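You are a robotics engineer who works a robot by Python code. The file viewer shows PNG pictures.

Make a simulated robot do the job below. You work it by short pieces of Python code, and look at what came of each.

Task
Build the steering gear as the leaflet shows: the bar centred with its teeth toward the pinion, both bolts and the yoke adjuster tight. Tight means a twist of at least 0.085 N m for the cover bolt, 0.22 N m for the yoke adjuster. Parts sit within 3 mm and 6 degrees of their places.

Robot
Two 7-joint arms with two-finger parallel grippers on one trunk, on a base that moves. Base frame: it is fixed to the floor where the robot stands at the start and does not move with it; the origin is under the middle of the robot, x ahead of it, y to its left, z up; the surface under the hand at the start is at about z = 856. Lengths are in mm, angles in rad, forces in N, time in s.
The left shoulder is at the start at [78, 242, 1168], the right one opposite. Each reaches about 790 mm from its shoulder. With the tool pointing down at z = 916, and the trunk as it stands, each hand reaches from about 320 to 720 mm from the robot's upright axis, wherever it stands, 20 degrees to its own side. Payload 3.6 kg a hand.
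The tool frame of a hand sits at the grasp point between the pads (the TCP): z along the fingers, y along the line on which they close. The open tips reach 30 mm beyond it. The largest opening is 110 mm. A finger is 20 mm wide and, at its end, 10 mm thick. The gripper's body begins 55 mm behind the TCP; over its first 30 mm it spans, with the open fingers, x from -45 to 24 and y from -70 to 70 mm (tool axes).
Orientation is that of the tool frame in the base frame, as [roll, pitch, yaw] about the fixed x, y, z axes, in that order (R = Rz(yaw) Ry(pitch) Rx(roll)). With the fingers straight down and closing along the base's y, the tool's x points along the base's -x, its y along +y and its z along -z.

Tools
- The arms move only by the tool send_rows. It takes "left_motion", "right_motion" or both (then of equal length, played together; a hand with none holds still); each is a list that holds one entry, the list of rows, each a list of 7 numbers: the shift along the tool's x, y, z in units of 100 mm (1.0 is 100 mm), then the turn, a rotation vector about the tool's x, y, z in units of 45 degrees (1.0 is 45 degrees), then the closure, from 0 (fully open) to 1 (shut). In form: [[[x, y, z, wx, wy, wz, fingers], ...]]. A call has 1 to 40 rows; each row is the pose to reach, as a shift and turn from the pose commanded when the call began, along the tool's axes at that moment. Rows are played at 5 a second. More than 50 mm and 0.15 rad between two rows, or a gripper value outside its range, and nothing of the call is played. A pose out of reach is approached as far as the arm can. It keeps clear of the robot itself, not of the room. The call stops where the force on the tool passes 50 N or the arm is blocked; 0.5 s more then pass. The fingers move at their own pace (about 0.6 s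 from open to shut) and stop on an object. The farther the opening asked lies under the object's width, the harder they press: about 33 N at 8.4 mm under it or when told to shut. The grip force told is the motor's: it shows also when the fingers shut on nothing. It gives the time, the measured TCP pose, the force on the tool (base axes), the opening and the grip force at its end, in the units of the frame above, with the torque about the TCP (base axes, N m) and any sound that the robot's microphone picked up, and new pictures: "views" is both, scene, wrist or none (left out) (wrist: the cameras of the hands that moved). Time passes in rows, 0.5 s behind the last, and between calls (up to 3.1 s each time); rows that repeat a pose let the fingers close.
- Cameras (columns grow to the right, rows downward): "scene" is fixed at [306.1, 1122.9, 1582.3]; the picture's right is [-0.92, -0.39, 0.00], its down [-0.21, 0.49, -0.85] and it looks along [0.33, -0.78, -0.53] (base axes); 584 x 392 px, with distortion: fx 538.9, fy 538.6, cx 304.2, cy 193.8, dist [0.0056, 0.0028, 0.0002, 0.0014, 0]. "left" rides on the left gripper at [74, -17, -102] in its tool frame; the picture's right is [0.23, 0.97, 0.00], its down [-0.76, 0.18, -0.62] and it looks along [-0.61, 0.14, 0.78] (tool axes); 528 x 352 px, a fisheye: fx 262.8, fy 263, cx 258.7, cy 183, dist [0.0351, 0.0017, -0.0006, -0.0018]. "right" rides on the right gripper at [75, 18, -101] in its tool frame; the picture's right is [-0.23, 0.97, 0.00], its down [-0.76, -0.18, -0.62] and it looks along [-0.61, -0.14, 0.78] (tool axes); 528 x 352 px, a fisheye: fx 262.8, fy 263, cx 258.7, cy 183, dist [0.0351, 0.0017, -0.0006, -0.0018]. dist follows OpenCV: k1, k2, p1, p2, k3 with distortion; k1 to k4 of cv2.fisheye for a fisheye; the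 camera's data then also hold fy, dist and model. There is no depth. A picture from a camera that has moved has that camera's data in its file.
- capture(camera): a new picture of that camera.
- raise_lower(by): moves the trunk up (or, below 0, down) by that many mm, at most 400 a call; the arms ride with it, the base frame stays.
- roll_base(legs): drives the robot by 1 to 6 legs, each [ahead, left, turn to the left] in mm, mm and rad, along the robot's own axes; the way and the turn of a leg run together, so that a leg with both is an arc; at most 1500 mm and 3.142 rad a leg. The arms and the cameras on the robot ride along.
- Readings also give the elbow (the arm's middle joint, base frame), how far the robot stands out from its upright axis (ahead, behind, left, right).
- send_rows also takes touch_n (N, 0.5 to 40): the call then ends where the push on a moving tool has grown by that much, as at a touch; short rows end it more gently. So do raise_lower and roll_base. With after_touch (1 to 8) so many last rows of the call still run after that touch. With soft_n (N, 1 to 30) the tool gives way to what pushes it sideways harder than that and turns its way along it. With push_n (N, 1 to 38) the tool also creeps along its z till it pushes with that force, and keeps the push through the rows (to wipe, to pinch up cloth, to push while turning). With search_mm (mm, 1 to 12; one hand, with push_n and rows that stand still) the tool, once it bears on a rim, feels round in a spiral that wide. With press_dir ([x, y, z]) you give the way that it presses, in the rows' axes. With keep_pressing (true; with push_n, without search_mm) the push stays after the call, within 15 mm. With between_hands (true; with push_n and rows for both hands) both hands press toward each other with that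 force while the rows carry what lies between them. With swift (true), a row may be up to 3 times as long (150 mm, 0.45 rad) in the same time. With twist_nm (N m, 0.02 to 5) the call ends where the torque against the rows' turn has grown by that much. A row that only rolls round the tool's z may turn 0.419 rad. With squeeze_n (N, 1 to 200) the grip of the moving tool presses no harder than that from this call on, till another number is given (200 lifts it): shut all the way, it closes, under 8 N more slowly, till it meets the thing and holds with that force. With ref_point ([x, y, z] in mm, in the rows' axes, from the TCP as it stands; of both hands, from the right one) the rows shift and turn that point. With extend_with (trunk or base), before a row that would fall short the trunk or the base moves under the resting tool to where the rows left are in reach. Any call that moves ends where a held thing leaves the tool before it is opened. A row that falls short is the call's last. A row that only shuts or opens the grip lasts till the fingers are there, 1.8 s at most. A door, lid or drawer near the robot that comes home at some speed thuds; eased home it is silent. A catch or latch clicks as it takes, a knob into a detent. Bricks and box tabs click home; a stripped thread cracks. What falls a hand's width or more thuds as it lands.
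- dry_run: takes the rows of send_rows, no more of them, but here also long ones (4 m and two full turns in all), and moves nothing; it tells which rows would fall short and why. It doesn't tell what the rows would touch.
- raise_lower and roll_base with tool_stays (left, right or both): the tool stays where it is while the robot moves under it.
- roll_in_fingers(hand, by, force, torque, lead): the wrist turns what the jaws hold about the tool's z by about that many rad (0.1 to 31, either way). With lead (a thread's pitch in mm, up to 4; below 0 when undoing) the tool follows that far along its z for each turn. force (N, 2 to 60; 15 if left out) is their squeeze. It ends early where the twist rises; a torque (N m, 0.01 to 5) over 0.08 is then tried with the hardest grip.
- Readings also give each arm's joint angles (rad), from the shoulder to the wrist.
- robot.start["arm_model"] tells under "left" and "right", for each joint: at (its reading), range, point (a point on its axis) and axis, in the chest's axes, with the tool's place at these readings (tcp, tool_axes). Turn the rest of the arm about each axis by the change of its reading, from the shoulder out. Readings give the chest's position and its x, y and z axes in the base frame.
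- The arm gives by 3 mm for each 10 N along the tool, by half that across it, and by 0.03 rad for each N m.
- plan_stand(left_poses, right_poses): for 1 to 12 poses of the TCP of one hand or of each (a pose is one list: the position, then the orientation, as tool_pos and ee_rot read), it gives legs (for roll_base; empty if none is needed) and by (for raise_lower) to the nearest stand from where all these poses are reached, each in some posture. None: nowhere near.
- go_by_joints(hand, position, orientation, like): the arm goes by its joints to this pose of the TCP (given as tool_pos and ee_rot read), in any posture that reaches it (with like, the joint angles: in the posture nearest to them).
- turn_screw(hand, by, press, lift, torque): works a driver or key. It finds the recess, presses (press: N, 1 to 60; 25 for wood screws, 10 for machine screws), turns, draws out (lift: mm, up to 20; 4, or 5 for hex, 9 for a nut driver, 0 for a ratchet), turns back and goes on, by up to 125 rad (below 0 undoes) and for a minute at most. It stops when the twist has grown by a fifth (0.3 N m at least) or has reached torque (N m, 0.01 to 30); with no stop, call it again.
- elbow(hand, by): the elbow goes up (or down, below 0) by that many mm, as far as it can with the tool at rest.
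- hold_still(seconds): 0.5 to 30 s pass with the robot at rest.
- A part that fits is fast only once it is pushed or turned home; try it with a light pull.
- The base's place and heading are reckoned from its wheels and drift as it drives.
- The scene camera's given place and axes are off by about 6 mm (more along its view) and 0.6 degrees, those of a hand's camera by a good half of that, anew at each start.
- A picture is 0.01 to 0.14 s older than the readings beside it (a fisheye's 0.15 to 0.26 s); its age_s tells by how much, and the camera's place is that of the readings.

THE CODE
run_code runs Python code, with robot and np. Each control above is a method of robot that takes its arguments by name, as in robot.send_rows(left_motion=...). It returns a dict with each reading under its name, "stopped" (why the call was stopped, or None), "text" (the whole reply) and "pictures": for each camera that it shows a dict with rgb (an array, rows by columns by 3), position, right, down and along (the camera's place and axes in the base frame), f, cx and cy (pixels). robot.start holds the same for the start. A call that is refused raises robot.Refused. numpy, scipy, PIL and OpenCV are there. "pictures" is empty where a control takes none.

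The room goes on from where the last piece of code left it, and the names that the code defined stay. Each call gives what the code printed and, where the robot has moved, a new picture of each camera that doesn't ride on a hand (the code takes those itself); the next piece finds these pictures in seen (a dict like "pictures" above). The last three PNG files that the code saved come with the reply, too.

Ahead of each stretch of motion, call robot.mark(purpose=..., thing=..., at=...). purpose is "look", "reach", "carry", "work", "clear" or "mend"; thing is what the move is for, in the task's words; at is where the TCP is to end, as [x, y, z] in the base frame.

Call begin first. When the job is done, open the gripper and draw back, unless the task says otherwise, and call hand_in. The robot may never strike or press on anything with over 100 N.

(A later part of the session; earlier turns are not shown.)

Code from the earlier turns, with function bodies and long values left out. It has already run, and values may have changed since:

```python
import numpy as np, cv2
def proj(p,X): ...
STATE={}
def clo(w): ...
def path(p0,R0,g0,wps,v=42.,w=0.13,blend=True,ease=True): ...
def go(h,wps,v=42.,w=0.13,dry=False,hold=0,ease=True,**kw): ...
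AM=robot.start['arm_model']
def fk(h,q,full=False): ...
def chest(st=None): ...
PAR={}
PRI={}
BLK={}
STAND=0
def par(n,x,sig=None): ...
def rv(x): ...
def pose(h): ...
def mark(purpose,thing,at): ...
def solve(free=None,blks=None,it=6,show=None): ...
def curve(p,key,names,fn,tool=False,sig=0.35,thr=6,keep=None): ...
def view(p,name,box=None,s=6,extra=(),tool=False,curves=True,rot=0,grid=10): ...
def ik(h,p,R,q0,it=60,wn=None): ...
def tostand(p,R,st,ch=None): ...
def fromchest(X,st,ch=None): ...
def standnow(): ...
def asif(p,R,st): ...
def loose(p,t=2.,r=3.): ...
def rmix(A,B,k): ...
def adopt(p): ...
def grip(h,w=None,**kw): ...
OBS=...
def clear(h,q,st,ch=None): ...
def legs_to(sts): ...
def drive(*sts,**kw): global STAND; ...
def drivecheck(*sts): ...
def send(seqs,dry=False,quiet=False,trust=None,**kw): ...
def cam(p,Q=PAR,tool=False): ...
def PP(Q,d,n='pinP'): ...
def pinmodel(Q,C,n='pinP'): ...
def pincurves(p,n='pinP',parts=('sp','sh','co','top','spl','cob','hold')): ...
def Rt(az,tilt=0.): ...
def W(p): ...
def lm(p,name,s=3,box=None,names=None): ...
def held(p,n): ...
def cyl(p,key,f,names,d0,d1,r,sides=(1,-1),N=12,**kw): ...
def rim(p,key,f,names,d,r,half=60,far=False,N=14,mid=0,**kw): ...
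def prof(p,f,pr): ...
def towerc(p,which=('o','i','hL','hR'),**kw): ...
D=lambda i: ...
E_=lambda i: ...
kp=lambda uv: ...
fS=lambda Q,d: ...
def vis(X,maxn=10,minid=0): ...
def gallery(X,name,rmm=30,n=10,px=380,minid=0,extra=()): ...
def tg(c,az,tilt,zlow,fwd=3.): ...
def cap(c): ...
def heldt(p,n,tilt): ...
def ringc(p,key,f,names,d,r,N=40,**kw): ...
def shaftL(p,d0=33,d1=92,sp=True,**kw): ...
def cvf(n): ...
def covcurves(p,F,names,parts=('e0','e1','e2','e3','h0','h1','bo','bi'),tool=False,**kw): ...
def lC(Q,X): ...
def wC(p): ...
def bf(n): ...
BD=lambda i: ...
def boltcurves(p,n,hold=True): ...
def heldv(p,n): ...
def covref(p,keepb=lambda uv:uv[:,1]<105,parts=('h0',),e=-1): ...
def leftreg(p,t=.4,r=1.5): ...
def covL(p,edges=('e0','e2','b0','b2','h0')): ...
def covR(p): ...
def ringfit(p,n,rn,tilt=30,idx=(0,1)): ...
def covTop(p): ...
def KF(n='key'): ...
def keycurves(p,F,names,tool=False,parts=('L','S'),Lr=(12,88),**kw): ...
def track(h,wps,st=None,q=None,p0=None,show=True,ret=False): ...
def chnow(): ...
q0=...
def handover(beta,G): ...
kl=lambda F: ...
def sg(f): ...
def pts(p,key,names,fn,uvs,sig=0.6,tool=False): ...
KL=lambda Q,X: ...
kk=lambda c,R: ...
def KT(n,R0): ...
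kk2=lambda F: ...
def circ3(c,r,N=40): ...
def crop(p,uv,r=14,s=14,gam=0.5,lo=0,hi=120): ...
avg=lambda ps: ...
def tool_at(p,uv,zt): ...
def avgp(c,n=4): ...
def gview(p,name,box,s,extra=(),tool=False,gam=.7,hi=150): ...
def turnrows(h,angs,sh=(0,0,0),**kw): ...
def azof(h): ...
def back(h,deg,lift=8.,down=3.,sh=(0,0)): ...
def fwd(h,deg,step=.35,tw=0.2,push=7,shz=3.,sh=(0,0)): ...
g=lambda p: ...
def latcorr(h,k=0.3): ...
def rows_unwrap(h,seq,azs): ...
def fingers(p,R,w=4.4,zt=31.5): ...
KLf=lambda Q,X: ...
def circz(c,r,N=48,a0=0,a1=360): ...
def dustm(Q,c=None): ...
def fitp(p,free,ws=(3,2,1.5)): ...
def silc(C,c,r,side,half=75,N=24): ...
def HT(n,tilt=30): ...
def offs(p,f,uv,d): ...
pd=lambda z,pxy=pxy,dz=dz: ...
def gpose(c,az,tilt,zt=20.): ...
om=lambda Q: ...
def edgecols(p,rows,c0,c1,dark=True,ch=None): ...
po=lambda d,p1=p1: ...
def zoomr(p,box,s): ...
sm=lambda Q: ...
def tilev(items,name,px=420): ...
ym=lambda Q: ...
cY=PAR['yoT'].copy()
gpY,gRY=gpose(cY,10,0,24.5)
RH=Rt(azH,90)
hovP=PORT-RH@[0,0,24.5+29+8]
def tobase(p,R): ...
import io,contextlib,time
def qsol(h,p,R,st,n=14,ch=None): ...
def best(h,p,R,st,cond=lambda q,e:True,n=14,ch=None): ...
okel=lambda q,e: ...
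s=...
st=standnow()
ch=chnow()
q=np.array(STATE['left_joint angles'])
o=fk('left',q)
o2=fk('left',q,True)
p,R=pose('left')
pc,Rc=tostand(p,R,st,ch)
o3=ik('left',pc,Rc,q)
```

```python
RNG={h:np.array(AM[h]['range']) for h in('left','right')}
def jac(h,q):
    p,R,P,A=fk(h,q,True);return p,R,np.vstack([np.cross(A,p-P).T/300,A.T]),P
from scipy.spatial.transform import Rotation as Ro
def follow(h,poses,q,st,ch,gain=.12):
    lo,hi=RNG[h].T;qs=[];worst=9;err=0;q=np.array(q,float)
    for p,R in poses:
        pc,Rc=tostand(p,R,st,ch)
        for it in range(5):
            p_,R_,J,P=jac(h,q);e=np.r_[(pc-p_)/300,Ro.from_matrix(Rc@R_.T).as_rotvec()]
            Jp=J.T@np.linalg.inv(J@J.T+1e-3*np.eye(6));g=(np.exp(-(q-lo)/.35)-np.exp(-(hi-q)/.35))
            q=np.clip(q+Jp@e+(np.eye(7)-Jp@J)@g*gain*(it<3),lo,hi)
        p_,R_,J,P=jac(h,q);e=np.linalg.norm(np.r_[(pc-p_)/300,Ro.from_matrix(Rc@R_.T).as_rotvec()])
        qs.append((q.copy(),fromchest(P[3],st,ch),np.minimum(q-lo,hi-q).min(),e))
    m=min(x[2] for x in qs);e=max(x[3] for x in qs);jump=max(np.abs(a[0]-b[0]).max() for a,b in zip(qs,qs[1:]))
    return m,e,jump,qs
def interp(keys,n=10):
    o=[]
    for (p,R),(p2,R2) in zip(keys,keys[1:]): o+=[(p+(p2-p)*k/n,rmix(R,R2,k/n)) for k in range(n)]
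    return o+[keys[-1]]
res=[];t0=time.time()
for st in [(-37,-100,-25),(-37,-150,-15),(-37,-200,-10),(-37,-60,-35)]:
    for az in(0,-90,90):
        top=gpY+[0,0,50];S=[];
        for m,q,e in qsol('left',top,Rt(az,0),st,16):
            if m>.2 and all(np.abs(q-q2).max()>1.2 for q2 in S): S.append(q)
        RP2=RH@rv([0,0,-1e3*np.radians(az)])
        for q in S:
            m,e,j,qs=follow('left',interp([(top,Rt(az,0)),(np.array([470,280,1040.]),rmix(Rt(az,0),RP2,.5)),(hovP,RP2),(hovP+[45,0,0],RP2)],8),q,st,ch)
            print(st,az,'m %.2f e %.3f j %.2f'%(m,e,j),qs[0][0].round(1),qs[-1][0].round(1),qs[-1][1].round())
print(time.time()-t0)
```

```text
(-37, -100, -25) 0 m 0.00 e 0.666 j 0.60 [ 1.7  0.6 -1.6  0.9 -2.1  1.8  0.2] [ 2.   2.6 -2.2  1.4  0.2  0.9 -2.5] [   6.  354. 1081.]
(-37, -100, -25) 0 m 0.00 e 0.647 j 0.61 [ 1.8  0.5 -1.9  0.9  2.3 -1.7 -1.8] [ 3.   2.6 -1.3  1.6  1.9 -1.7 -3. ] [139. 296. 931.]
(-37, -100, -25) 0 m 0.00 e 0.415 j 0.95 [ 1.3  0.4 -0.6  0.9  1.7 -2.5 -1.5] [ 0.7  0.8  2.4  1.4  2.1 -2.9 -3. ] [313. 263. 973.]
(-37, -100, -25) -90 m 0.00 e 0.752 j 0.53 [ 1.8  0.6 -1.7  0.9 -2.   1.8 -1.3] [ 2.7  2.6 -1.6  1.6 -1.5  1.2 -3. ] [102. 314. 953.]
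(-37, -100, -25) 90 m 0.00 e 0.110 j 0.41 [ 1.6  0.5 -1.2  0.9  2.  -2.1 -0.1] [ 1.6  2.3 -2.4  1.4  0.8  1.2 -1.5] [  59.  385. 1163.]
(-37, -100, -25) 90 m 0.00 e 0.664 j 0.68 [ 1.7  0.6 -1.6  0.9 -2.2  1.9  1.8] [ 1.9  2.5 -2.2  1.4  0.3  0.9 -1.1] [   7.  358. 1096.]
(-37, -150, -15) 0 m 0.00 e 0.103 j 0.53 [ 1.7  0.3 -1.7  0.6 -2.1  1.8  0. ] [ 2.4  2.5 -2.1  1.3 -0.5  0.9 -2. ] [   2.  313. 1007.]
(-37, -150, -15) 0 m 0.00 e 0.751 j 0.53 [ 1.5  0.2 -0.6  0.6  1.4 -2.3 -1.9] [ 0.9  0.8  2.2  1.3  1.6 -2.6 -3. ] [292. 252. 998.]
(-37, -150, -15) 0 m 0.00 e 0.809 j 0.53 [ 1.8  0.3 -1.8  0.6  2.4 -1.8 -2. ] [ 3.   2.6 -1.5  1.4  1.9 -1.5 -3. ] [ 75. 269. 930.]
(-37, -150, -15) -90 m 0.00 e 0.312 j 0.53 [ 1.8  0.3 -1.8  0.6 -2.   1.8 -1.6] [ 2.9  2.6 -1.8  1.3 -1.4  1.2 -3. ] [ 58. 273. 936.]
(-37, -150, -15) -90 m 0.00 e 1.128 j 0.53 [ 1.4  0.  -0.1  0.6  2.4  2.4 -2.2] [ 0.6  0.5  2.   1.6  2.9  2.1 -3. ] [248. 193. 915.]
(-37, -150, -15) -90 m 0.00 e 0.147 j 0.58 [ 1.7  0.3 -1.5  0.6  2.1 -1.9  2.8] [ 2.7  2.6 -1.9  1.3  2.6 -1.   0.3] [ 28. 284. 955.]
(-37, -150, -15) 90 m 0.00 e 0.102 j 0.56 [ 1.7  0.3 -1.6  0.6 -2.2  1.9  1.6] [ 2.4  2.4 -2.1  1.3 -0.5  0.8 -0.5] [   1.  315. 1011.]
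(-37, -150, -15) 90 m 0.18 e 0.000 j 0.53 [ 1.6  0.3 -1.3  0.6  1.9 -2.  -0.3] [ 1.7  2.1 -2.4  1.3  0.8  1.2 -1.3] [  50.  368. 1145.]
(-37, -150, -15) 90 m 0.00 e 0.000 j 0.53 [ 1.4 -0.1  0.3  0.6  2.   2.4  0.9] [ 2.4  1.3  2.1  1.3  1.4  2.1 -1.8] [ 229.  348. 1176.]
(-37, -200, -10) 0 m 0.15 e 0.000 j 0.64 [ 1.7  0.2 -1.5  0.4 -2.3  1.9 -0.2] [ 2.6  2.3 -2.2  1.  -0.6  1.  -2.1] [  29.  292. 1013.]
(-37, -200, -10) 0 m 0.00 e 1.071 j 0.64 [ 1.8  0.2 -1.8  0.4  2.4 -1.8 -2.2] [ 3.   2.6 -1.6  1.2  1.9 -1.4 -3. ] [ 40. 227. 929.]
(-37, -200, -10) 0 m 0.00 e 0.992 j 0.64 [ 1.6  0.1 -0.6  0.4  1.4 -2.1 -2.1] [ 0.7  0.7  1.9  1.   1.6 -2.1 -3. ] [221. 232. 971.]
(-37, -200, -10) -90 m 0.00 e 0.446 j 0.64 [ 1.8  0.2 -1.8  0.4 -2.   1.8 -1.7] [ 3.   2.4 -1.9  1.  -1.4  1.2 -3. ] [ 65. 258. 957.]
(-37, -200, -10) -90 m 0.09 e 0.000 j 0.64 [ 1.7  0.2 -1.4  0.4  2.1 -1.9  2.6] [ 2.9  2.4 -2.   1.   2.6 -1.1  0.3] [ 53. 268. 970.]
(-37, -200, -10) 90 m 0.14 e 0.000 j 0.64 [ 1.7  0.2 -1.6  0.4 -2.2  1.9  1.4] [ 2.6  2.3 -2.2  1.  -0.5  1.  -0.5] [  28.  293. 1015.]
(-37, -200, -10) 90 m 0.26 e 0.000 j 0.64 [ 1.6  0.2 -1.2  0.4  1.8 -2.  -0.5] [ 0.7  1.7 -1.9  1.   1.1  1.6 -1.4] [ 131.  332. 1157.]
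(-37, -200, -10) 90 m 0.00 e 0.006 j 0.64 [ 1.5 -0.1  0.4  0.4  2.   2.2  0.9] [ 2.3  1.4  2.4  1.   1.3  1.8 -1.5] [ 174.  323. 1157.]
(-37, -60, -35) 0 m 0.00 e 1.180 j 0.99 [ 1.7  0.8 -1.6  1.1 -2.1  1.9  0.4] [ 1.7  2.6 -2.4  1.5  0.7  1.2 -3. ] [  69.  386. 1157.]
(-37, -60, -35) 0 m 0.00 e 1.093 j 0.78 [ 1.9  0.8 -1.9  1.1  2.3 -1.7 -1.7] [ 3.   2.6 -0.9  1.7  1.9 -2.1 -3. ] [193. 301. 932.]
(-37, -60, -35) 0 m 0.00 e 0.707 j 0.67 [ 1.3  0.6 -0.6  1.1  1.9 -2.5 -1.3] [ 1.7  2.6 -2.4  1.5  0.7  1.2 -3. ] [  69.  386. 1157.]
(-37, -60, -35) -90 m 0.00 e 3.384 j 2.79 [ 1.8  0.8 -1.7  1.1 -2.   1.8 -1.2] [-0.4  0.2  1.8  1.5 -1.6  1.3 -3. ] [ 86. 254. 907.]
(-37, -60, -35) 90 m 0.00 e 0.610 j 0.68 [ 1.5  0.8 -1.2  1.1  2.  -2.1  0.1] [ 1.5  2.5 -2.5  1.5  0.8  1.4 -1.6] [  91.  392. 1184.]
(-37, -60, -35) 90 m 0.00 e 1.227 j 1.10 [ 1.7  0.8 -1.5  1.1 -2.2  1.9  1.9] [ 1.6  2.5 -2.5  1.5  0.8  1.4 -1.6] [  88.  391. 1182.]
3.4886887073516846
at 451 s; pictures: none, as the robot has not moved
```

```python
qR=np.array([1.95,1.3,-1.7,1.2,-2.0,1.9,-0.5])
def stand_for(sh,th):
    t=np.radians(th);return (sh[0]-(83*np.cos(t)+242*np.sin(t)),sh[1]-(83*np.sin(t)-242*np.cos(t)),th)
cB=PAR['blue']
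for th in(35,15):
  for sh in[(-20,380),(-60,330),(-80,400),(-80,480),(-140,400),(-140,500),(-200,420)]:
    st=stand_for(sh,th);t=np.radians(th-25)
    c0=np.array([sh[0]+480*np.cos(t),sh[1]+480*np.sin(t),1060]);
    s=[x for x in qsol('right',c0,Rt(10,0),st,12) if x[1][5]>0 and x[1][4]<0]
    q=s[0][1]
    m,e,j,qs=follow('right',interp([(c0,Rt(10,0)),((c0+hovP)/2+[-20,0,20],Rt(5,50)),(hovP,RH),(hovP+[55,0,0],RH)],8),q,st,ch)
    print(th,sh,np.round(st),'m %.2f e %.3f j %.2f'%(m,e,j),qs[0][0].round(1),qs[16][0].round(1),qs[16][1].round(),'dblue %.0f'%np.hypot(cB[0]-sh[0],cB[1]-sh[1]))
```

```text
35 (-20, 380) [-227.  531.   35.] m 0.00 e 0.900 j 0.40 [ 2.1  1.1 -1.8  1.5 -2.1  2.1  0.1] [ 2.2 -0.3 -2.6  2.5 -2.9  2.1  2.8] [ 140.  627. 1265.] dblue 618
35 (-60, 330) [-267.  481.   35.] m 0.00 e 0.748 j 0.34 [ 2.1  1.1 -1.8  1.5 -2.1  2.1  0.1] [ 2.2 -0.2 -2.6  2.2 -2.9  2.   2.6] [ 137.  544. 1275.] dblue 642
35 (-80, 400) [-287.  551.   35.] m 0.00 e 0.997 j 0.36 [ 2.1  1.1 -1.8  1.5 -2.1  2.1  0.1] [ 2.3 -0.2 -2.6  2.4 -2.9  2.   2.8] [ 107.  613. 1294.] dblue 681
35 (-80, 480) [-287.  631.   35.] m 0.00 e 1.243 j 0.77 [ 2.1  1.1 -1.8  1.5 -2.1  2.1  0.1] [ 2.3 -0.1 -2.6  2.5 -2.9  2.   3. ] [ 118.  677. 1303.] dblue 712
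35 (-140, 400) [-347.  551.   35.] m 0.00 e 0.943 j 0.34 [ 2.1  1.1 -1.8  1.5 -2.1  2.1  0.1] [ 2.3  0.1 -2.6  2.3 -2.9  1.9  2.6] [ 104.  533. 1305.] dblue 738
35 (-140, 500) [-347.  651.   35.] m 0.00 e 1.609 j 0.54 [ 2.1  1.1 -1.8  1.5 -2.1  2.1  0.1] [ 2.3  1.4 -2.5  2.5 -2.9  2.5  0.9] [  99.  297. 1186.] dblue 774
35 (-200, 420) [-407.  571.   35.] m 0.00 e 0.896 j 0.34 [ 2.1  1.1 -1.8  1.5 -2.1  2.1  0.1] [ 2.3  0.5 -2.6  2.  -2.9  1.7  2.3] [  86.  466. 1283.] dblue 802
15 (-20, 380) [-163.  592.   15.] m 0.00 e 0.661 j 0.60 [ 2.   1.1 -1.7  1.5 -2.2  2.1 -0.3] [ 2.2 -0.4 -2.6  2.3 -2.9  2.1  2.7] [ 198.  578. 1265.] dblue 618
15 (-60, 330) [-203.  542.   15.] m 0.00 e 0.638 j 0.51 [ 2.   1.1 -1.7  1.5 -2.2  2.1 -0.3] [ 2.2 -0.4 -2.6  2.1 -2.9  2.   2.6] [ 158.  528. 1265.] dblue 642
15 (-80, 400) [-223.  612.   15.] m 0.00 e 0.883 j 0.58 [ 2.   1.1 -1.7  1.5 -2.2  2.1 -0.3] [ 2.3 -0.4 -2.6  2.3 -2.9  1.9  2.8] [ 132.  596. 1279.] dblue 681
15 (-80, 480) [-223.  692.   15.] m 0.00 e 1.061 j 0.90 [ 2.   1.1 -1.7  1.5 -2.2  2.1 -0.3] [ 2.3 -0.4 -2.6  2.5 -2.9  2.   3. ] [ 130.  676. 1283.] dblue 712
15 (-140, 400) [-283.  612.   15.] m 0.00 e 0.875 j 0.49 [ 2.   1.1 -1.7  1.5 -2.2  2.1 -0.3] [ 2.3 -0.4 -2.6  2.2 -2.9  1.8  2.8] [  80.  584. 1285.] dblue 738
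15 (-140, 500) [-283.  712.   15.] m 0.00 e 1.199 j 0.78 [ 2.   1.1 -1.7  1.5 -2.2  2.1 -0.3] [ 2.3 -0.3 -2.6  2.4 -2.9  1.8  3. ] [  81.  669. 1303.] dblue 774
15 (-200, 420) [-343.  632.   15.] m 0.00 e 0.863 j 0.51 [ 2.   1.1 -1.7  1.5 -2.2  2.1 -0.3] [ 2.2 -0.1 -2.6  2.  -2.9  1.7  2.6] [  67.  529. 1283.] dblue 802
at 451 s; pictures: none, as the robot has not moved
```

```python
for th,sh in[(35,(-80,400)),(35,(-160,420)),(15,(-80,400)),(15,(-160,450)),(0,(-120,450)),(35,(-140,500))]:
    st=stand_for(sh,th);print(th,sh,np.round(st));S=[]
    for m,q,e in qsol('right',hovP+[20,0,0],RH,st,40):
        if m>.25 and all(np.abs(q-q2).max()>.7 for q2 in S): S.append(q);print('   %.2f'%m,q.round(2),e.round())
```

```text
35 (-80, 400) [-287.  551.   35.]
   0.42 [ 0.25  0.83 -0.52  2.1   1.88  1.58  1.02] [ 83. 243. 942.]
   0.42 [ 0.32  0.9  -0.63  2.1  -0.27 -1.66 -1.09] [100. 239. 959.]
   0.42 [ 1.34  1.09 -1.89  2.1   1.93  2.17  1.28] [ 196.  268. 1087.]
   0.42 [ 0.91  1.11 -1.38  2.1   0.08 -2.01 -0.62] [ 168.  247. 1042.]
   0.42 [ 1.54  1.05 -2.14  2.1   0.42 -2.24 -0.19] [ 209.  285. 1110.]
35 (-160, 420) [-367.  571.   35.]
   0.65 [ 0.23  0.45 -0.02  1.86  2.12  0.93  0.88] [-43. 334. 882.]
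   0.65 [ 0.25  0.61 -0.16  1.86 -0.48 -1.08 -1.56] [-19. 304. 905.]
   0.65 [ 0.85  1.12 -1.19  1.86 -0.07 -1.61 -0.78] [  85.  261. 1044.]
   0.60 [ 1.47  1.12 -1.97  1.86  2.19  1.78  1.58] [ 119.  285. 1108.]
   0.51 [ 1.54  1.11 -2.05  1.86  0.19 -1.8  -0.41] [ 123.  290. 1115.]
   0.45 [ 0.29  0.05  0.3   1.86 -0.49 -0.59 -2.4 ] [-92. 435. 855.]
15 (-80, 400) [-223.  612.   15.]
   0.42 [ 0.32  0.53 -0.63  2.09  1.91  1.27  0.9 ] [ 21. 278. 889.]
   0.42 [ 1.32  0.81 -1.87  2.09  1.9   2.06  1.22] [ 178.  253. 1057.]
   0.42 [ 0.48  0.67 -0.86  2.09 -0.41 -1.47 -1.32] [ 61. 252. 922.]
   0.42 [ 1.25  0.82 -1.79  2.09  0.1  -2.02 -0.6 ] [ 171.  248. 1046.]
15 (-160, 450) [-303.  662.   15.]
   0.63 [ 0.45  0.64 -0.57  1.89  2.12  1.06  1.07] [-22. 304. 919.]
   0.63 [ 1.42  0.91 -1.89  1.89  2.15  1.65  1.55] [  92.  278. 1085.]
   0.63 [ 0.41  0.58 -0.49  1.89 -0.47 -1.   -1.59] [-32. 316. 907.]
   0.63 [ 1.05  0.93 -1.42  1.89 -0.17 -1.48 -0.88] [  60.  266. 1031.]
   0.39 [ 1.63  0.84 -2.17  1.89  0.12 -1.74 -0.41] [ 111.  296. 1120.]
   0.31 [ 0.28 -0.    0.05  1.89  2.55  0.54  0.27] [-99. 463. 854.]
0 (-120, 450) [-203.  692.    0.]
   0.49 [ 0.58  0.63 -0.93  2.02  2.05  1.19  1.07] [  3. 284. 924.]
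   0.49 [ 1.36  0.73 -1.89  2.02  2.03  1.72  1.4 ] [ 110.  260. 1060.]
   0.49 [ 0.53  0.59 -0.87  2.02 -0.46 -1.14 -1.49] [ -6. 292. 914.]
   0.49 [ 1.32  0.74 -1.84  2.02 -0.08 -1.7  -0.72] [ 105.  259. 1052.]
35 (-140, 500) [-347.  651.   35.]
   0.53 [ 0.16  1.22 -0.5   1.99  2.08  1.42  1.47] [  46.  276. 1041.]
   0.53 [-0.01  0.51  0.19  1.99 -0.46 -0.8  -1.81] [-65. 359. 890.]
   0.53 [ 0.72  1.36 -1.19  1.99 -0.12 -1.58 -0.61] [  79.  285. 1089.]
   0.51 [0.02 0.39 0.27 1.99 2.35 0.71 0.77] [-78. 387. 874.]
   0.50 [ 1.49  1.35 -2.06  1.99  2.1   1.7   1.7 ] [ 103.  302. 1125.]
   0.44 [ 1.54  1.35 -2.12  1.99  0.01 -1.71 -0.4 ] [ 105.  304. 1128.]
at 451 s; pictures: none, as the robot has not moved
```

```python
st0=standnow();S=[]
for m,q,e in qsol('right',gpY+[0,0,38],Rt(10,0),st0,40):
    if m>.25 and all(np.abs(q-q2).max()>.7 for q2 in S): S.append(q);print('pick  %.2f'%m,q.round(2),e.round())
for th,sh in[(35,(-20,380)),(35,(-80,400)),(35,(-160,420)),(15,(-20,380)),(15,(-80,400)),(15,(-160,450))]:
    st=stand_for(sh,th);t=np.radians(th-25)
    c0=np.array([sh[0]+480*np.cos(t),sh[1]+480*np.sin(t),1060]);
    s=[x for x in qsol('right',c0,Rt(10,0),st,30) if x[1][5]<0 and x[2][2]>1100 and x[1][2]<0]
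    q=s[0][1]
    m,e,j,qs=follow('right',interp([(c0,Rt(10,0)),((c0+hovP)/2+[-20,0,20],Rt(5,50)),(hovP,RH),(hovP+[55,0,0],RH)],8),q,st,ch)
    print(th,sh,np.round(st),'m %.2f e %.3f j %.2f'%(m,e,j),qs[0][0].round(1),qs[8][0].round(1),qs[16][0].round(1),qs[16][1].round())
```

```text
pick  0.80 [ 1.82  1.51 -1.77  0.85 -2.04  1.79 -0.78] [ 389.  -51. 1159.]
pick  0.64 [ 1.    1.49 -0.81  0.85 -2.22  1.88 -0.83] [ 388.  -51. 1144.]
35 (-20, 380) [-227.  531.   35.] m 0.05 e 0.000 j 0.16 [ 2.   1.1 -1.7  1.5  2.4 -2.1 -1.6] [ 1.7  1.3 -1.6  2.4  1.3 -1.9 -0.9] [ 1.1  1.  -1.7  2.3  0.4 -2.6 -0.2] [ 244.  262. 1037.]
35 (-80, 400) [-287.  551.   35.] m 0.16 e 0.000 j 0.16 [ 2.   1.1 -1.7  1.5  2.4 -2.1 -1.6] [ 1.7  1.4 -1.6  2.3  1.2 -1.8 -1.1] [ 1.2  1.1 -1.7  2.2  0.2 -2.2 -0.4] [ 185.  259. 1066.]
35 (-160, 420) [-367.  571.   35.] m 0.32 e 0.000 j 0.18 [ 2.   1.1 -1.7  1.5  2.4 -2.1 -1.6] [ 1.7  1.4 -1.6  2.2  1.2 -1.6 -1.2] [ 1.2  1.2 -1.7  1.9  0.1 -1.8 -0.6] [ 104.  268. 1081.]
15 (-20, 380) [-163.  592.   15.] m 0.00 e 0.035 j 0.19 [ 2.   1.1 -1.6  1.5  2.4 -2.2 -1.9] [ 1.6  1.3 -1.5  2.5  1.1 -1.6 -1.2] [ 1.   0.8 -1.7  2.3  0.1 -2.3 -0.6] [207. 240. 994.]
15 (-80, 400) [-223.  612.   15.] m 0.10 e 0.000 j 0.19 [ 2.   1.1 -1.6  1.5  2.4 -2.2 -1.9] [ 1.6  1.3 -1.5  2.4  1.1 -1.5 -1.4] [ 1.1  0.8 -1.6  2.2 -0.  -2.  -0.7] [ 149.  239. 1017.]
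15 (-160, 450) [-303.  662.   15.] m 0.28 e 0.000 j 0.20 [ 2.   1.1 -1.6  1.5  2.4 -2.2 -1.9] [ 1.6  1.4 -1.4  2.2  1.1 -1.4 -1.5] [ 1.1  1.  -1.5  2.  -0.1 -1.6 -0.8] [  60.  261. 1038.]
at 451 s; pictures: none, as the robot has not moved
```

```python
st0=standnow();ch=chnow()
def iks(h,p,R,q0,st,n=12):
    m,e,j,qs=follow(h,[(p,R)]*n,q0,st,ch);return qs[-1]
for az in(10,-40,-70):
    o=iks('right',gpY+[0,0,90],Rt(az,0),[1.9,1.5,-1.8,.9,2.4,-1.8,-2.4+np.radians(10-az)],st0);print(az,o[0].round(2),o[1].round(),round(o[2],2),round(o[3],4))
    o2=iks('right',gpY,Rt(az,0),o[0],st0);print('   ',o2[0].round(2),round(o2[2],2),round(o2[3],4))
pr,Rr=pose('right')
qa=iks('right',pr+[10,-90,40],Rr,STATE['right_joint angles'],st0)[0]
qb=iks('right',gpY+[0,0,90],Rt(-40,0),[1.9,1.5,-1.8,.9,2.4,-1.8,-1.6],st0)[0]
for k in np.linspace(0,1,11):
    q=qa+(qb-qa)*k;p,R,P,A=fk('right',q,True);pw=fromchest(p,st0,ch);zt=fromchest(p+R[:,2],st0,ch)-pw
    print(round(k,1),pw.round(),zt.round(2),'wrist',fromchest(P[5],st0,ch).round(),clear('right',q,st0,ch)[0])
```

```text
10 [ 1.74  1.51 -1.45  0.85  2.17 -2.04 -2.68] [ 389.  -51. 1164.] 0.32 0.0
    [ 1.3   1.48 -1.33  0.82  2.19 -1.68 -2.87] 0.13 0.0
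-40 [ 1.76  1.51 -1.48  0.85  2.18 -2.04 -1.81] [ 389.  -51. 1165.] 0.69 0.0
    [ 1.37  1.48 -1.42  0.82  2.2  -1.67 -2.01] 0.66 0.0
-70 [ 1.77  1.51 -1.48  0.85  2.18 -2.04 -1.29] [ 389.  -51. 1165.] 0.69 0.0
    [ 1.38  1.48 -1.43  0.82  2.2  -1.67 -1.48] 0.66 0.0
0.0 [ 479.  433. 1151.] [ 0.  0. -1.] wrist [ 479.  433. 1341.] (111, 'palm', 'pinion')
0.1 [ 485.  471. 1163.] [-0.22  0.36 -0.91] wrist [ 527.  403. 1336.] (127, 'palm', 'pinion')
0.2 [ 513.  504. 1208.] [-0.31  0.72 -0.62] wrist [ 572.  367. 1326.] (151, 'palm', 'pinion')
0.3 [ 582.  507. 1272.] [-0.16  0.96 -0.21] wrist [ 612.  324. 1312.] (212, 'palm', 'pinion')
0.4 [ 687.  458. 1321.] [0.21 0.97 0.14] wrist [ 646.  274. 1295.] (264, 'fore', 'leaflet')
0.5 [ 797.  355. 1325.] [0.65 0.72 0.26] wrist [ 674.  220. 1276.] (180, 'palm', 'leaflet')
0.6 [ 872.  222. 1273.] [0.94 0.32 0.09] wrist [ 693.  161. 1256.] (101, 'palm', 'leaflet')
0.7 [ 885.   92. 1183.] [ 0.96 -0.03 -0.28] wrist [ 703.   98. 1236.] (119, 'palm', 'leaflet')
0.8 [ 839.   -5. 1091.] [ 0.72 -0.2  -0.66] wrist [ 703.   34. 1217.] (138, 'palm', 'leaflet')
0.9 [ 760.  -62. 1026.] [ 0.35 -0.17 -0.92] wrist [ 693.  -31. 1201.] (196, 'palm', 'leaflet')
1.0 [674. -95. 998.] [ 0. -0. -1.] wrist [ 674.  -95. 1188.] (184, 'palm', 'bench')
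at 451 s; pictures: none, as the robot has not moved
```

```python
stP=(-337,561,35.)
def fkW(h,q,st):
    p,R=fk(h,q);pw=fromchest(p,st,ch);return pw,np.array([fromchest(p+R[:,k],st,ch)-pw for k in range(3)]).T
carry=gpY+[0,0,85];cP=carry+[stP[0]-st0[0],stP[1]-st0[1],0];print(cP)
qa=iks('right',cP,Rt(10,0),[1.9,1.5,-1.8,.9,-2.0,1.8,-.8],stP)[0]
pre=hovP+[-45,0,10]
qb=iks('right',pre,RH,[1.2,1.2,-1.7,1.9,0.1,-1.8,-0.6],stP)[0];print(qa.round(2),qb.round(2))
for k in np.linspace(0,1,11):
    q=qa+(qb-qa)*k;pw,Rw=fkW('right',q,stP)
    print(round(k,1),pw.round(),Rw[:,2].round(2),Rw[:,0].round(2),clear('right',q,stP,ch)[0])
```

```text
[373.71 139.55 993.09]
[ 1.84  1.51 -1.58  0.85 -2.29  2.01 -0.89] [ 0.96  1.15 -1.45  2.18  0.13 -2.09 -0.56]
0.0 [374. 140. 993.] [ 0. -0. -1.] [0.98 0.17 0.  ] (174, 'palm', 'bar')
0.1 [430. 203. 979.] [ 0.24  0.03 -0.97] [0.85 0.48 0.22] (114, 'palm', 'bar')
0.2 [471. 290. 972.] [ 0.44  0.2  -0.88] [0.62 0.64 0.45] (58, 'palm', 'bar')
0.3 [487. 384. 974.] [ 0.57  0.41 -0.71] [0.37 0.65 0.67] (36, 'palm', 'bar')
0.4 [482. 469. 984.] [ 0.64  0.59 -0.49] [0.17 0.51 0.84] (22, 'palm', 'clampR')
0.5 [464. 529. 998.] [ 0.69  0.68 -0.25] [0.04 0.31 0.95] (11, 'palm', 'tower')
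0.6 [ 440.  562. 1007.] [ 0.75  0.66 -0.05] [-0.02  0.1   0.99] (11, 'palm', 'tower')
0.7 [ 414.  570. 1005.] [0.84 0.53 0.07] [-0.05 -0.06  1.  ] (17, 'palm', 'port')
0.8 [383. 561. 991.] [0.93 0.36 0.1 ] [-0.05 -0.13  0.99] (34, 'palm', 'port')
0.9 [343. 542. 971.] [0.98 0.17 0.06] [-0.04 -0.11  0.99] (78, 'palm', 'bench')
1.0 [295. 522. 955.] [1.   0.01 0.  ] [-0.  0.  1.] (95, 'palm', 'bench')
at 451 s; pictures: none, as the robot has not moved
```

```python
Rk_=lambda k:fkW('right',qa+(qb-qa)*k,stP)[1]
def portpath(hov):
    return [(np.array([335,290,1005.]),Rk_(.27),1.),(np.array([305,430,1000.]),Rk_(.55),1.),(np.array([295,505,970.]),Rk_(.82),1.),(hov+[-15,-2,2],RH,1.),(hov,RH,1.)]
wp=portpath(hovP)
sP=path(cP,Rt(10,0),1.,wp,44,.14);print(len(sP))
m,e,j,qs=follow('right',[(p,R) for p,R,g in sP],qa,stP,ch);print(m,e,j,qs[-1][0].round(2))
pr,Rr=pose('right')
lead=[(pr+[30,-80,26],Rr,1.),(np.array([610,150,1040.]),Rt(25,0),1.),(carry,Rt(10,0),1.)]
seq=lead+[(*asif(p,R,stP),g) for p,R,g in sP+[(hovP+[55,0,0],RH,1.)]]
print(asif(cP,Rt(10,0),stP)[0],carry)
r=send({'right':seq},dry=True)
```

```text
21
0.0 1.1387625544318516 0.39439182225354275 [ 2.97  2.39 -2.57  2.41 -2.86  1.2   1.05]
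[674.82 -93.82 993.09] [674.05 -95.12 993.09]
right hand would fall short: row 18, 19, 20, 21, 22, 23, 24, 25 (row 18: joint 2, 3 at its end (1 is at the shoulder); short by 17.0 mm and 0.122 rad; another posture of the arm reaches the last pose; with extend_with the robot looks for a place from which the rows are in reach)
at 451 s; pictures: scene
```

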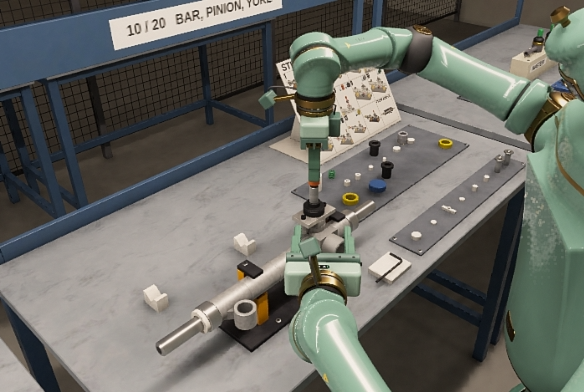

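```python
from scipy.optimize import least_squares
qh=iks('right',hovP+[-12,0,0],RH,[1.2,1.2,-1.7,1.9,0.1,-1.8,-0.6],stP)[0]
def curveq(qa,qb,dm,k): return qa+(qb-qa)*k+4*k*(1-k)*dm
def cost(dm):
    r=[dm*3]
    for k in np.linspace(.1,.95,12):
        q=curveq(qa,qh,dm,k);pw,Rw=fkW('right',q,stP);tip=pw+55*Rw[:,2]
        lim=np.interp(k,[0,.3,.6,.9,1],[480,400,365,372,385]);zl=np.interp(k,[0,.6,1],[995,1000,946])
        r.append([max(0,tip[0]-lim)/5,(pw[2]-zl)/25,max(0,pw[1]-530)/10]);r.append(np.maximum(0,.3-np.minimum(q-RNG['right'][:,0],RNG['right'][:,1]-q))*30)
    return np.concatenate(r)
dm=least_squares(cost,np.zeros(7)).x;print(dm.round(2))
N=24;ks=np.linspace(0,1,N+1)[1:]
sP=[(*fkW('right',curveq(qa,qh,dm,k),stP),1.) for k in ks]
for k,(p,R,g) in list(zip(ks,sP))[1::2]: print(round(k,2),p.round(),R[:,2].round(2),curveq(qa,qh,dm,k).round(2),clear('right',curveq(qa,qh,dm,k),stP,ch)[0])
seq=lead+[(*asif(p,R,stP),g) for p,R,g in sP+[(hovP+[55,0,0],RH,1.)]]
r=send({'right':seq},dry=True)
```

```text
[-0.15  0.33  0.05  0.63  0.52 -0.16  0.  ]
0.08 [394. 219. 975.] [ 0.18  0.15 -0.97] [ 1.72  1.58 -1.56  1.14 -1.93  1.63 -0.87] (129, 'palm', 'bar')
0.17 [390. 310. 970.] [ 0.28  0.39 -0.88] [ 1.62  1.63 -1.54  1.4  -1.6   1.26 -0.84] (94, 'palm', 'bar')
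0.25 [368. 394. 977.] [ 0.33  0.6  -0.73] [ 1.52  1.67 -1.52  1.63 -1.3   0.9  -0.81] (63, 'palm', 'bar')
0.33 [343. 459. 991.] [ 0.38  0.75 -0.55] [ 1.43  1.68 -1.5   1.81 -1.03  0.55 -0.79] (77, 'palm', 'bar')
0.42 [ 323.  502. 1003.] [ 0.45  0.8  -0.39] [ 1.35  1.68 -1.49  1.97 -0.79  0.2  -0.76] (92, 'palm', 'tube')
0.5 [ 313.  525. 1008.] [ 0.55  0.78 -0.29] [ 1.28  1.66 -1.48  2.09 -0.58 -0.13 -0.74] (93, 'palm', 'port')
0.58 [ 310.  533. 1003.] [ 0.67  0.71 -0.23] [ 1.21  1.62 -1.47  2.17 -0.4  -0.46 -0.71] (95, 'palm', 'port')
0.67 [312. 531. 991.] [ 0.78  0.59 -0.21] [ 1.15  1.56 -1.47  2.22 -0.24 -0.77 -0.69] (99, 'palm', 'port')
0.75 [316. 525. 976.] [ 0.87  0.45 -0.2 ] [ 1.11  1.49 -1.47  2.23 -0.11 -1.08 -0.66] (92, 'palm', 'bench')
0.83 [321. 518. 961.] [ 0.94  0.29 -0.18] [ 1.07  1.39 -1.47  2.21 -0.02 -1.38 -0.63] (82, 'palm', 'bench')
0.92 [326. 516. 951.] [ 0.98  0.15 -0.11] [ 1.04  1.28 -1.48  2.15  0.05 -1.67 -0.61] (74, 'palm', 'bench')
1.0 [328. 522. 945.] [1.   0.01 0.  ] [ 1.01  1.14 -1.48  2.06  0.09 -1.95 -0.58] (70, 'palm', 'bench')
every row is in reach
at 451 s; pictures: scene
```

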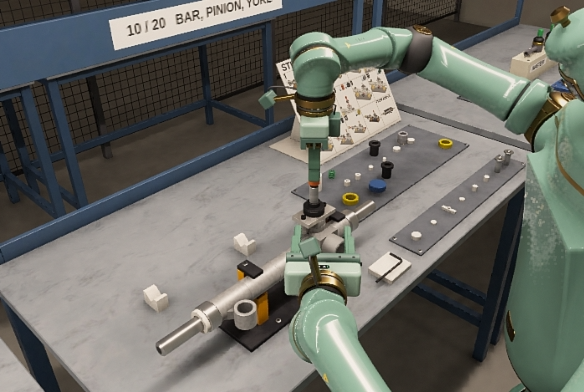

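```python
pr,Rr=pose('right')
wr=[(pr+[0,0,26],Rr,clo(40)),(pr+[30,-80,26],Rr,clo(46)),(np.array([610,150,1040.]),rmix(Rr,gRY,.6),clo(48)),(gpY+[0,0,38],gRY,clo(48))]
sr=[(pr,Rr,clo(29)),(pr+[0,0,2],Rr,clo(36))]+path(pr+[0,0,2],Rr,clo(36),wr,44,.13);sr+=[sr[-1]]
mark('reach','yoke',gpY)
r=send({'right':sr})
R94=cap('right');L98=avgp('left',2);loose(R94,4,2)
uv=proj(cam(R94,PAR,False),cY[None])[0]
view(R94,'a.png',(int(uv[0]-70),max(0,int(uv[1]-60)),int(uv[0]+70),int(uv[1]+60)),6,extra=ym(PAR),curves=False)
view(L98,'b.png',(195,20,275,150),6,curves=False)
```

```text
[right] read [675.95 -95.58 946.43] est [674.62 -95.26 946.19] miss [ 1.89 -0.49  0.34] [ 0.11 -0.06  0.07] F [ 0.17  0.39 -0.3 ]
t 455.9 stopped: None
  right F [ 0.17  0.39 -0.3 ] T [ 0.02 -0.02  0.01] w 47.6 gf 0.0 q [ 1.92  1.51 -1.88  0.85 -2.02  1.78 -0.78]
at 456 s; pictures: scene, a.png, b.png
```

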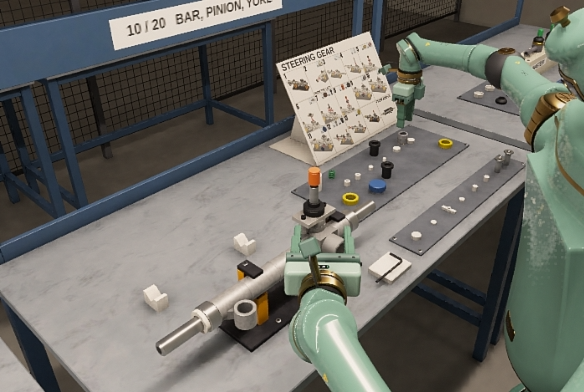

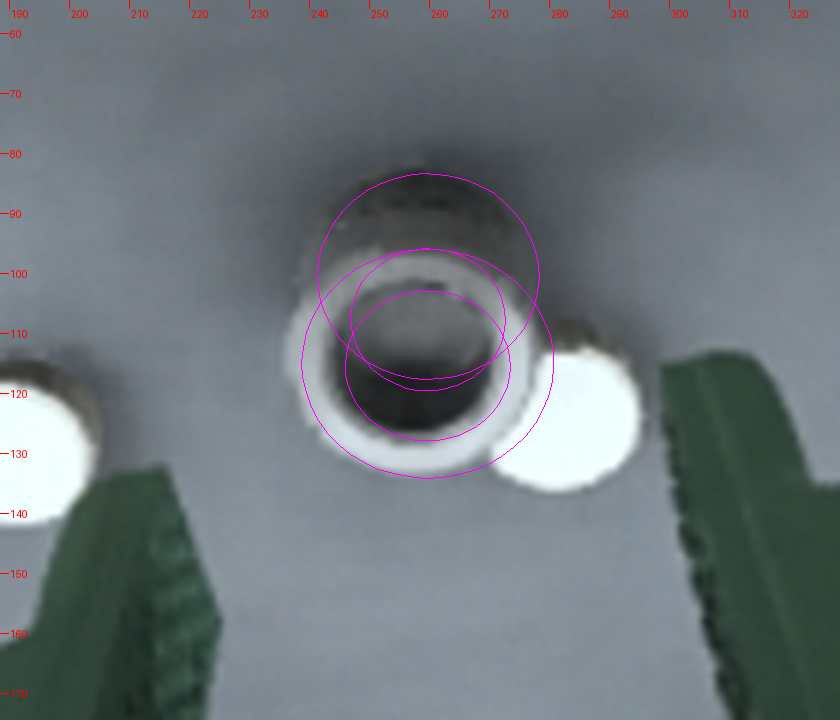

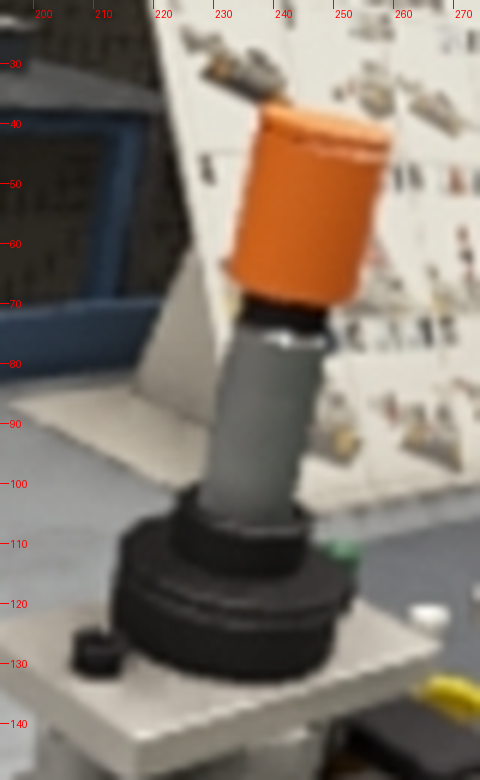

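```python
p=R94;e='e%d'%p['id'];PRI[e][1][:]=[4,4,1.2,2,2,2]
pts(p,'c',[],lambda Q:[Q['yoT']],[(256.7,114.8)],1.);solve([e]);BLK.pop(('pt',p['id'],'c'))
curve(p,'y_far',['yoT','yoD'],lambda Q,C:silc(C,Q['yoT']-[0,0,.5],Q['yoD'][0],'far',90))
curve(p,'y_in',['yoT','yoD'],lambda Q,C:silc(C,Q['yoT']-[0,0,.8],Q['yoD'][1],'far',70))
fitp(p,[e],(2,1.5));print(PAR['pegB'])
view(p,'a.png',(225,75,295,145),9,extra=ym(PAR))
adopt(p)
r=go('right',[(gpY+[0,0,12],gRY,clo(42)),(gpY,gRY,clo(40))],v=20,hold=1,touch_n=5)
R95=cap('right');view(R95,'b.png',(210,85,310,185),7,extra=ym(PAR),curves=False)
```

```text
{'e311': array([-0.78, -1.64, -0.25, -0.03,  0.02,  0.  ])}
[ 655.82 -113.54  863.54]
  [right] read [676.32 -92.92 909.23] est [674.28 -94.9  908.2 ] miss [2.3  2.17 1.14] [0.09 0.05 0.01] F [-0.23 -0.52  0.3 ]
t 458.1 stopped: None
  right F [-0.23 -0.52  0.3 ] T [ 0.01 -0.01  0.01] w 40.9 gf 0.0 q [ 1.78  1.48 -1.92  0.83 -1.85  1.62 -0.72]
at 458 s; pictures: scene, a.png, b.png
```

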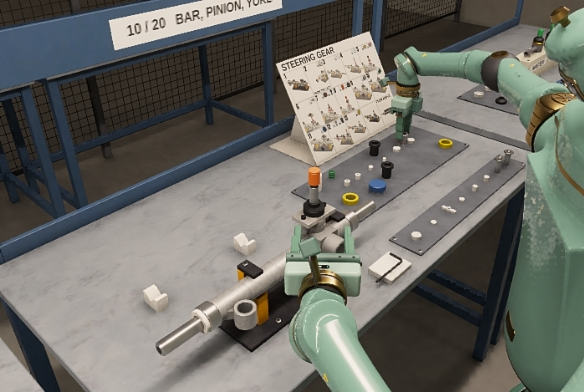

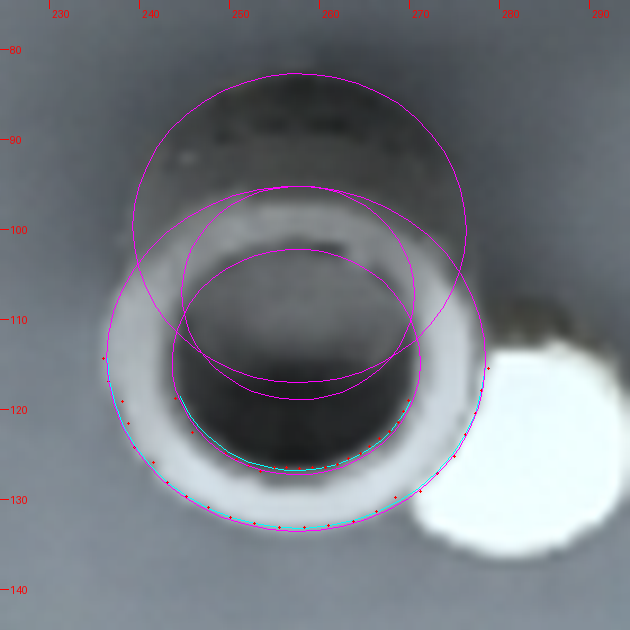

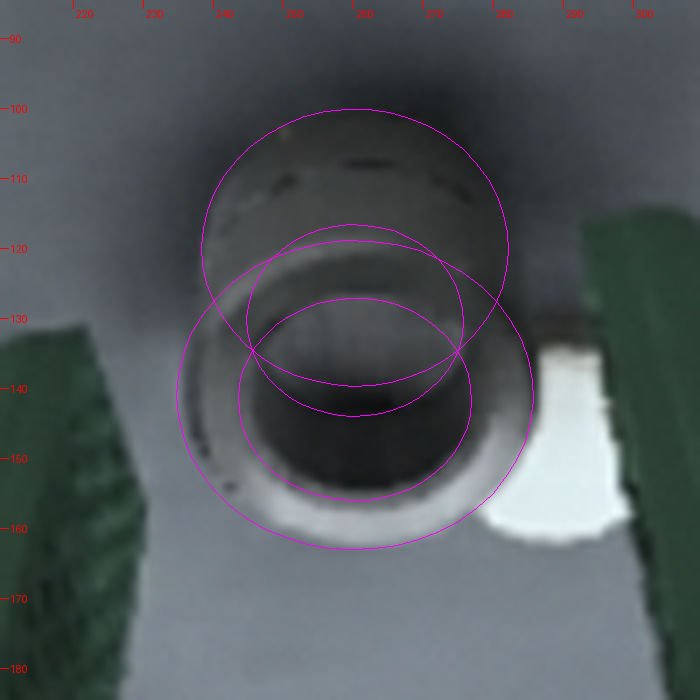

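```python
r=grip('right',None)
R96=cap('right')
carry=gpY+[-10,20,110]
mark('carry','yoke',hovP)
r=go('right',[(gpY+[0,0,40],gRY,1.),(carry,gRY,1.)],v=42)
R97=avgp('right',3)
par('hY',[0,0,24.6,0,0],[1.5,.4,1.2,10,10]);fY=HT('hY',0)
ymT=lambda Q:[fY(Q,0.3,14.75),fY(Q,.8,9.6),fY(Q,28.6,14.75)]
gview(R97,'a.png',(220,90,300,175),9,extra=ymT(PAR),tool=True,gam=.8,hi=220)
drivecheck(stP);print(legs_to(stP) if 'legs_to' in globals() else None)
```

```text
[right] read [675.39 -92.75 908.63] est [674.39 -94.69 908.24] miss [1.14 2.14 0.43] [0.07 0.04 0.01] F [-0.06  0.18  0.15]
t 458.6 stopped: None
  right F [ 0.42 -0.27 -0.1 ] T [-0.04  0.03 -0.02] w 28.3 gf 32.8 q [ 1.79  1.48 -1.92  0.83 -1.85  1.62 -0.72]
  [right] read [ 666.2   -74.24 1017.65] est [ 664.7   -74.86 1017.96] miss [ 2.16  0.85 -0.43] [0.09 0.05 0.01] F [ 1.37 -0.23  0.  ]
t 460.2 stopped: None
  right F [ 1.37 -0.23  0.  ] T [0.   0.   0.05] w 28.3 gf 32.9 q [ 2.05  1.55 -1.71  1.   -2.4   2.14 -0.86]
[-37. 326.  35.] (88, 'palm', 'eyes') (213, 'palm', 'bench')
[-74. 356.  35.] (111, 'palm', 'eyes') (213, 'palm', 'bench')
[-112.  385.   35.] (140, 'palm', 'eyes') (213, 'palm', 'bench')
[-149.  414.   35.] (175, 'palm', 'eyes') (213, 'palm', 'bench')
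[-187.  444.   35.] (210, 'palm', 'bench') (213, 'palm', 'bench')
[-224.  473.   35.] (230, 'palm', 'bench') (213, 'palm', 'bench')
[-262.  502.   35.] (254, 'palm', 'bench') (207, 'palm', 'bar')
[-299.  532.   35.] (280, 'palm', 'bench') (193, 'palm', 'bar')
[-337.  561.   35.] (309, 'palm', 'bench') (187, 'palm', 'bar')
Traceback (most recent call last):
  File "code267", line 10, in <module>
    drivecheck(stP);print(legs_to(stP) if 'legs_to' in globals() else None)
                          ~~~~~~~^^^^^
TypeError: 'int' object is not subscriptable
at 460 s; pictures: scene, a.png
```

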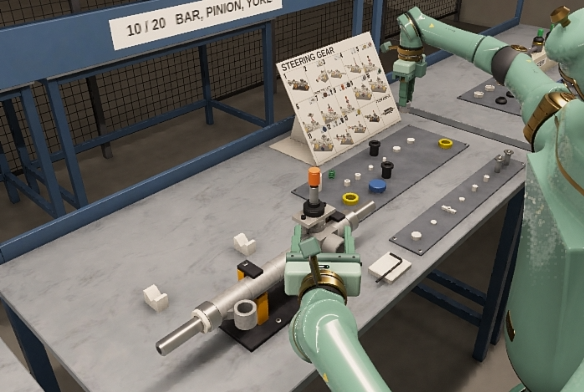

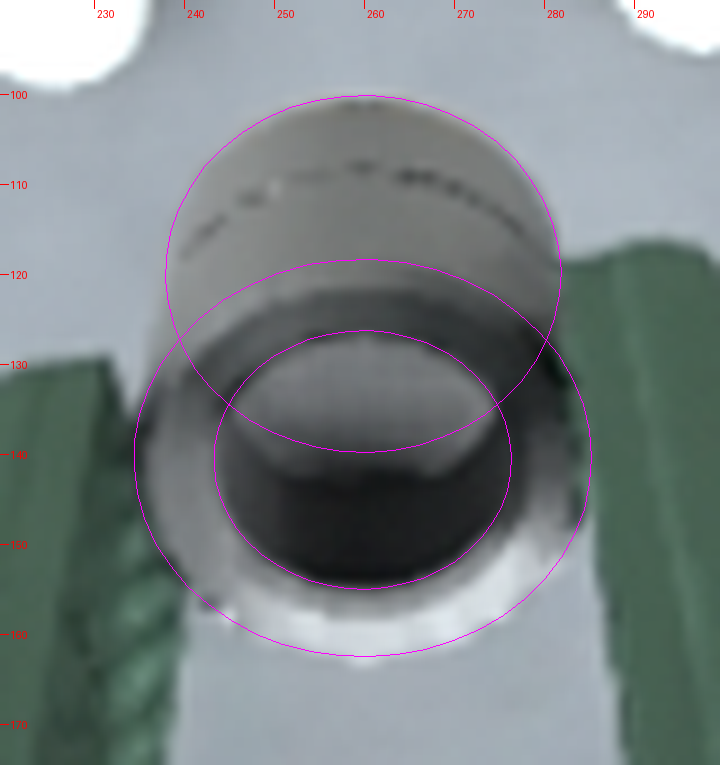

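```python
r=drive(stP)
print(STAND,PAR['d%d'%STAND],PRI['d%d'%STAND])
R98=cap('right');L99=cap('left');S25=cap('scene')
lm(R98,'a.png',2);lm(L99,'b.png',2)
```

```text
t 463.2 stopped: None
  left F [ 0.26 -0.12 -0.1 ] T [ 0.02 -0.   -0.02] w 70.4 gf 0.1 q [ 1.02  0.76 -0.98  1.88  2.6  -0.64  2.02]
  right F [-0.34 -0.23 -0.2 ] T [0.01 0.   0.02] w 28.3 gf 32.6 q [ 2.05  1.55 -1.71  1.   -2.4   2.14 -0.86]
stand [-333.76  558.19   34.88]
4 [ 4.75  5.73  0.36  1.13 -0.13 14.42] (array([ 4.75,  5.73,  0.36,  1.13, -0.13, 14.42]), array([15. , 15. ,  0.5,  0.7,  0.7, 25. ]))
at 463 s; pictures: scene, a.png, b.png
```

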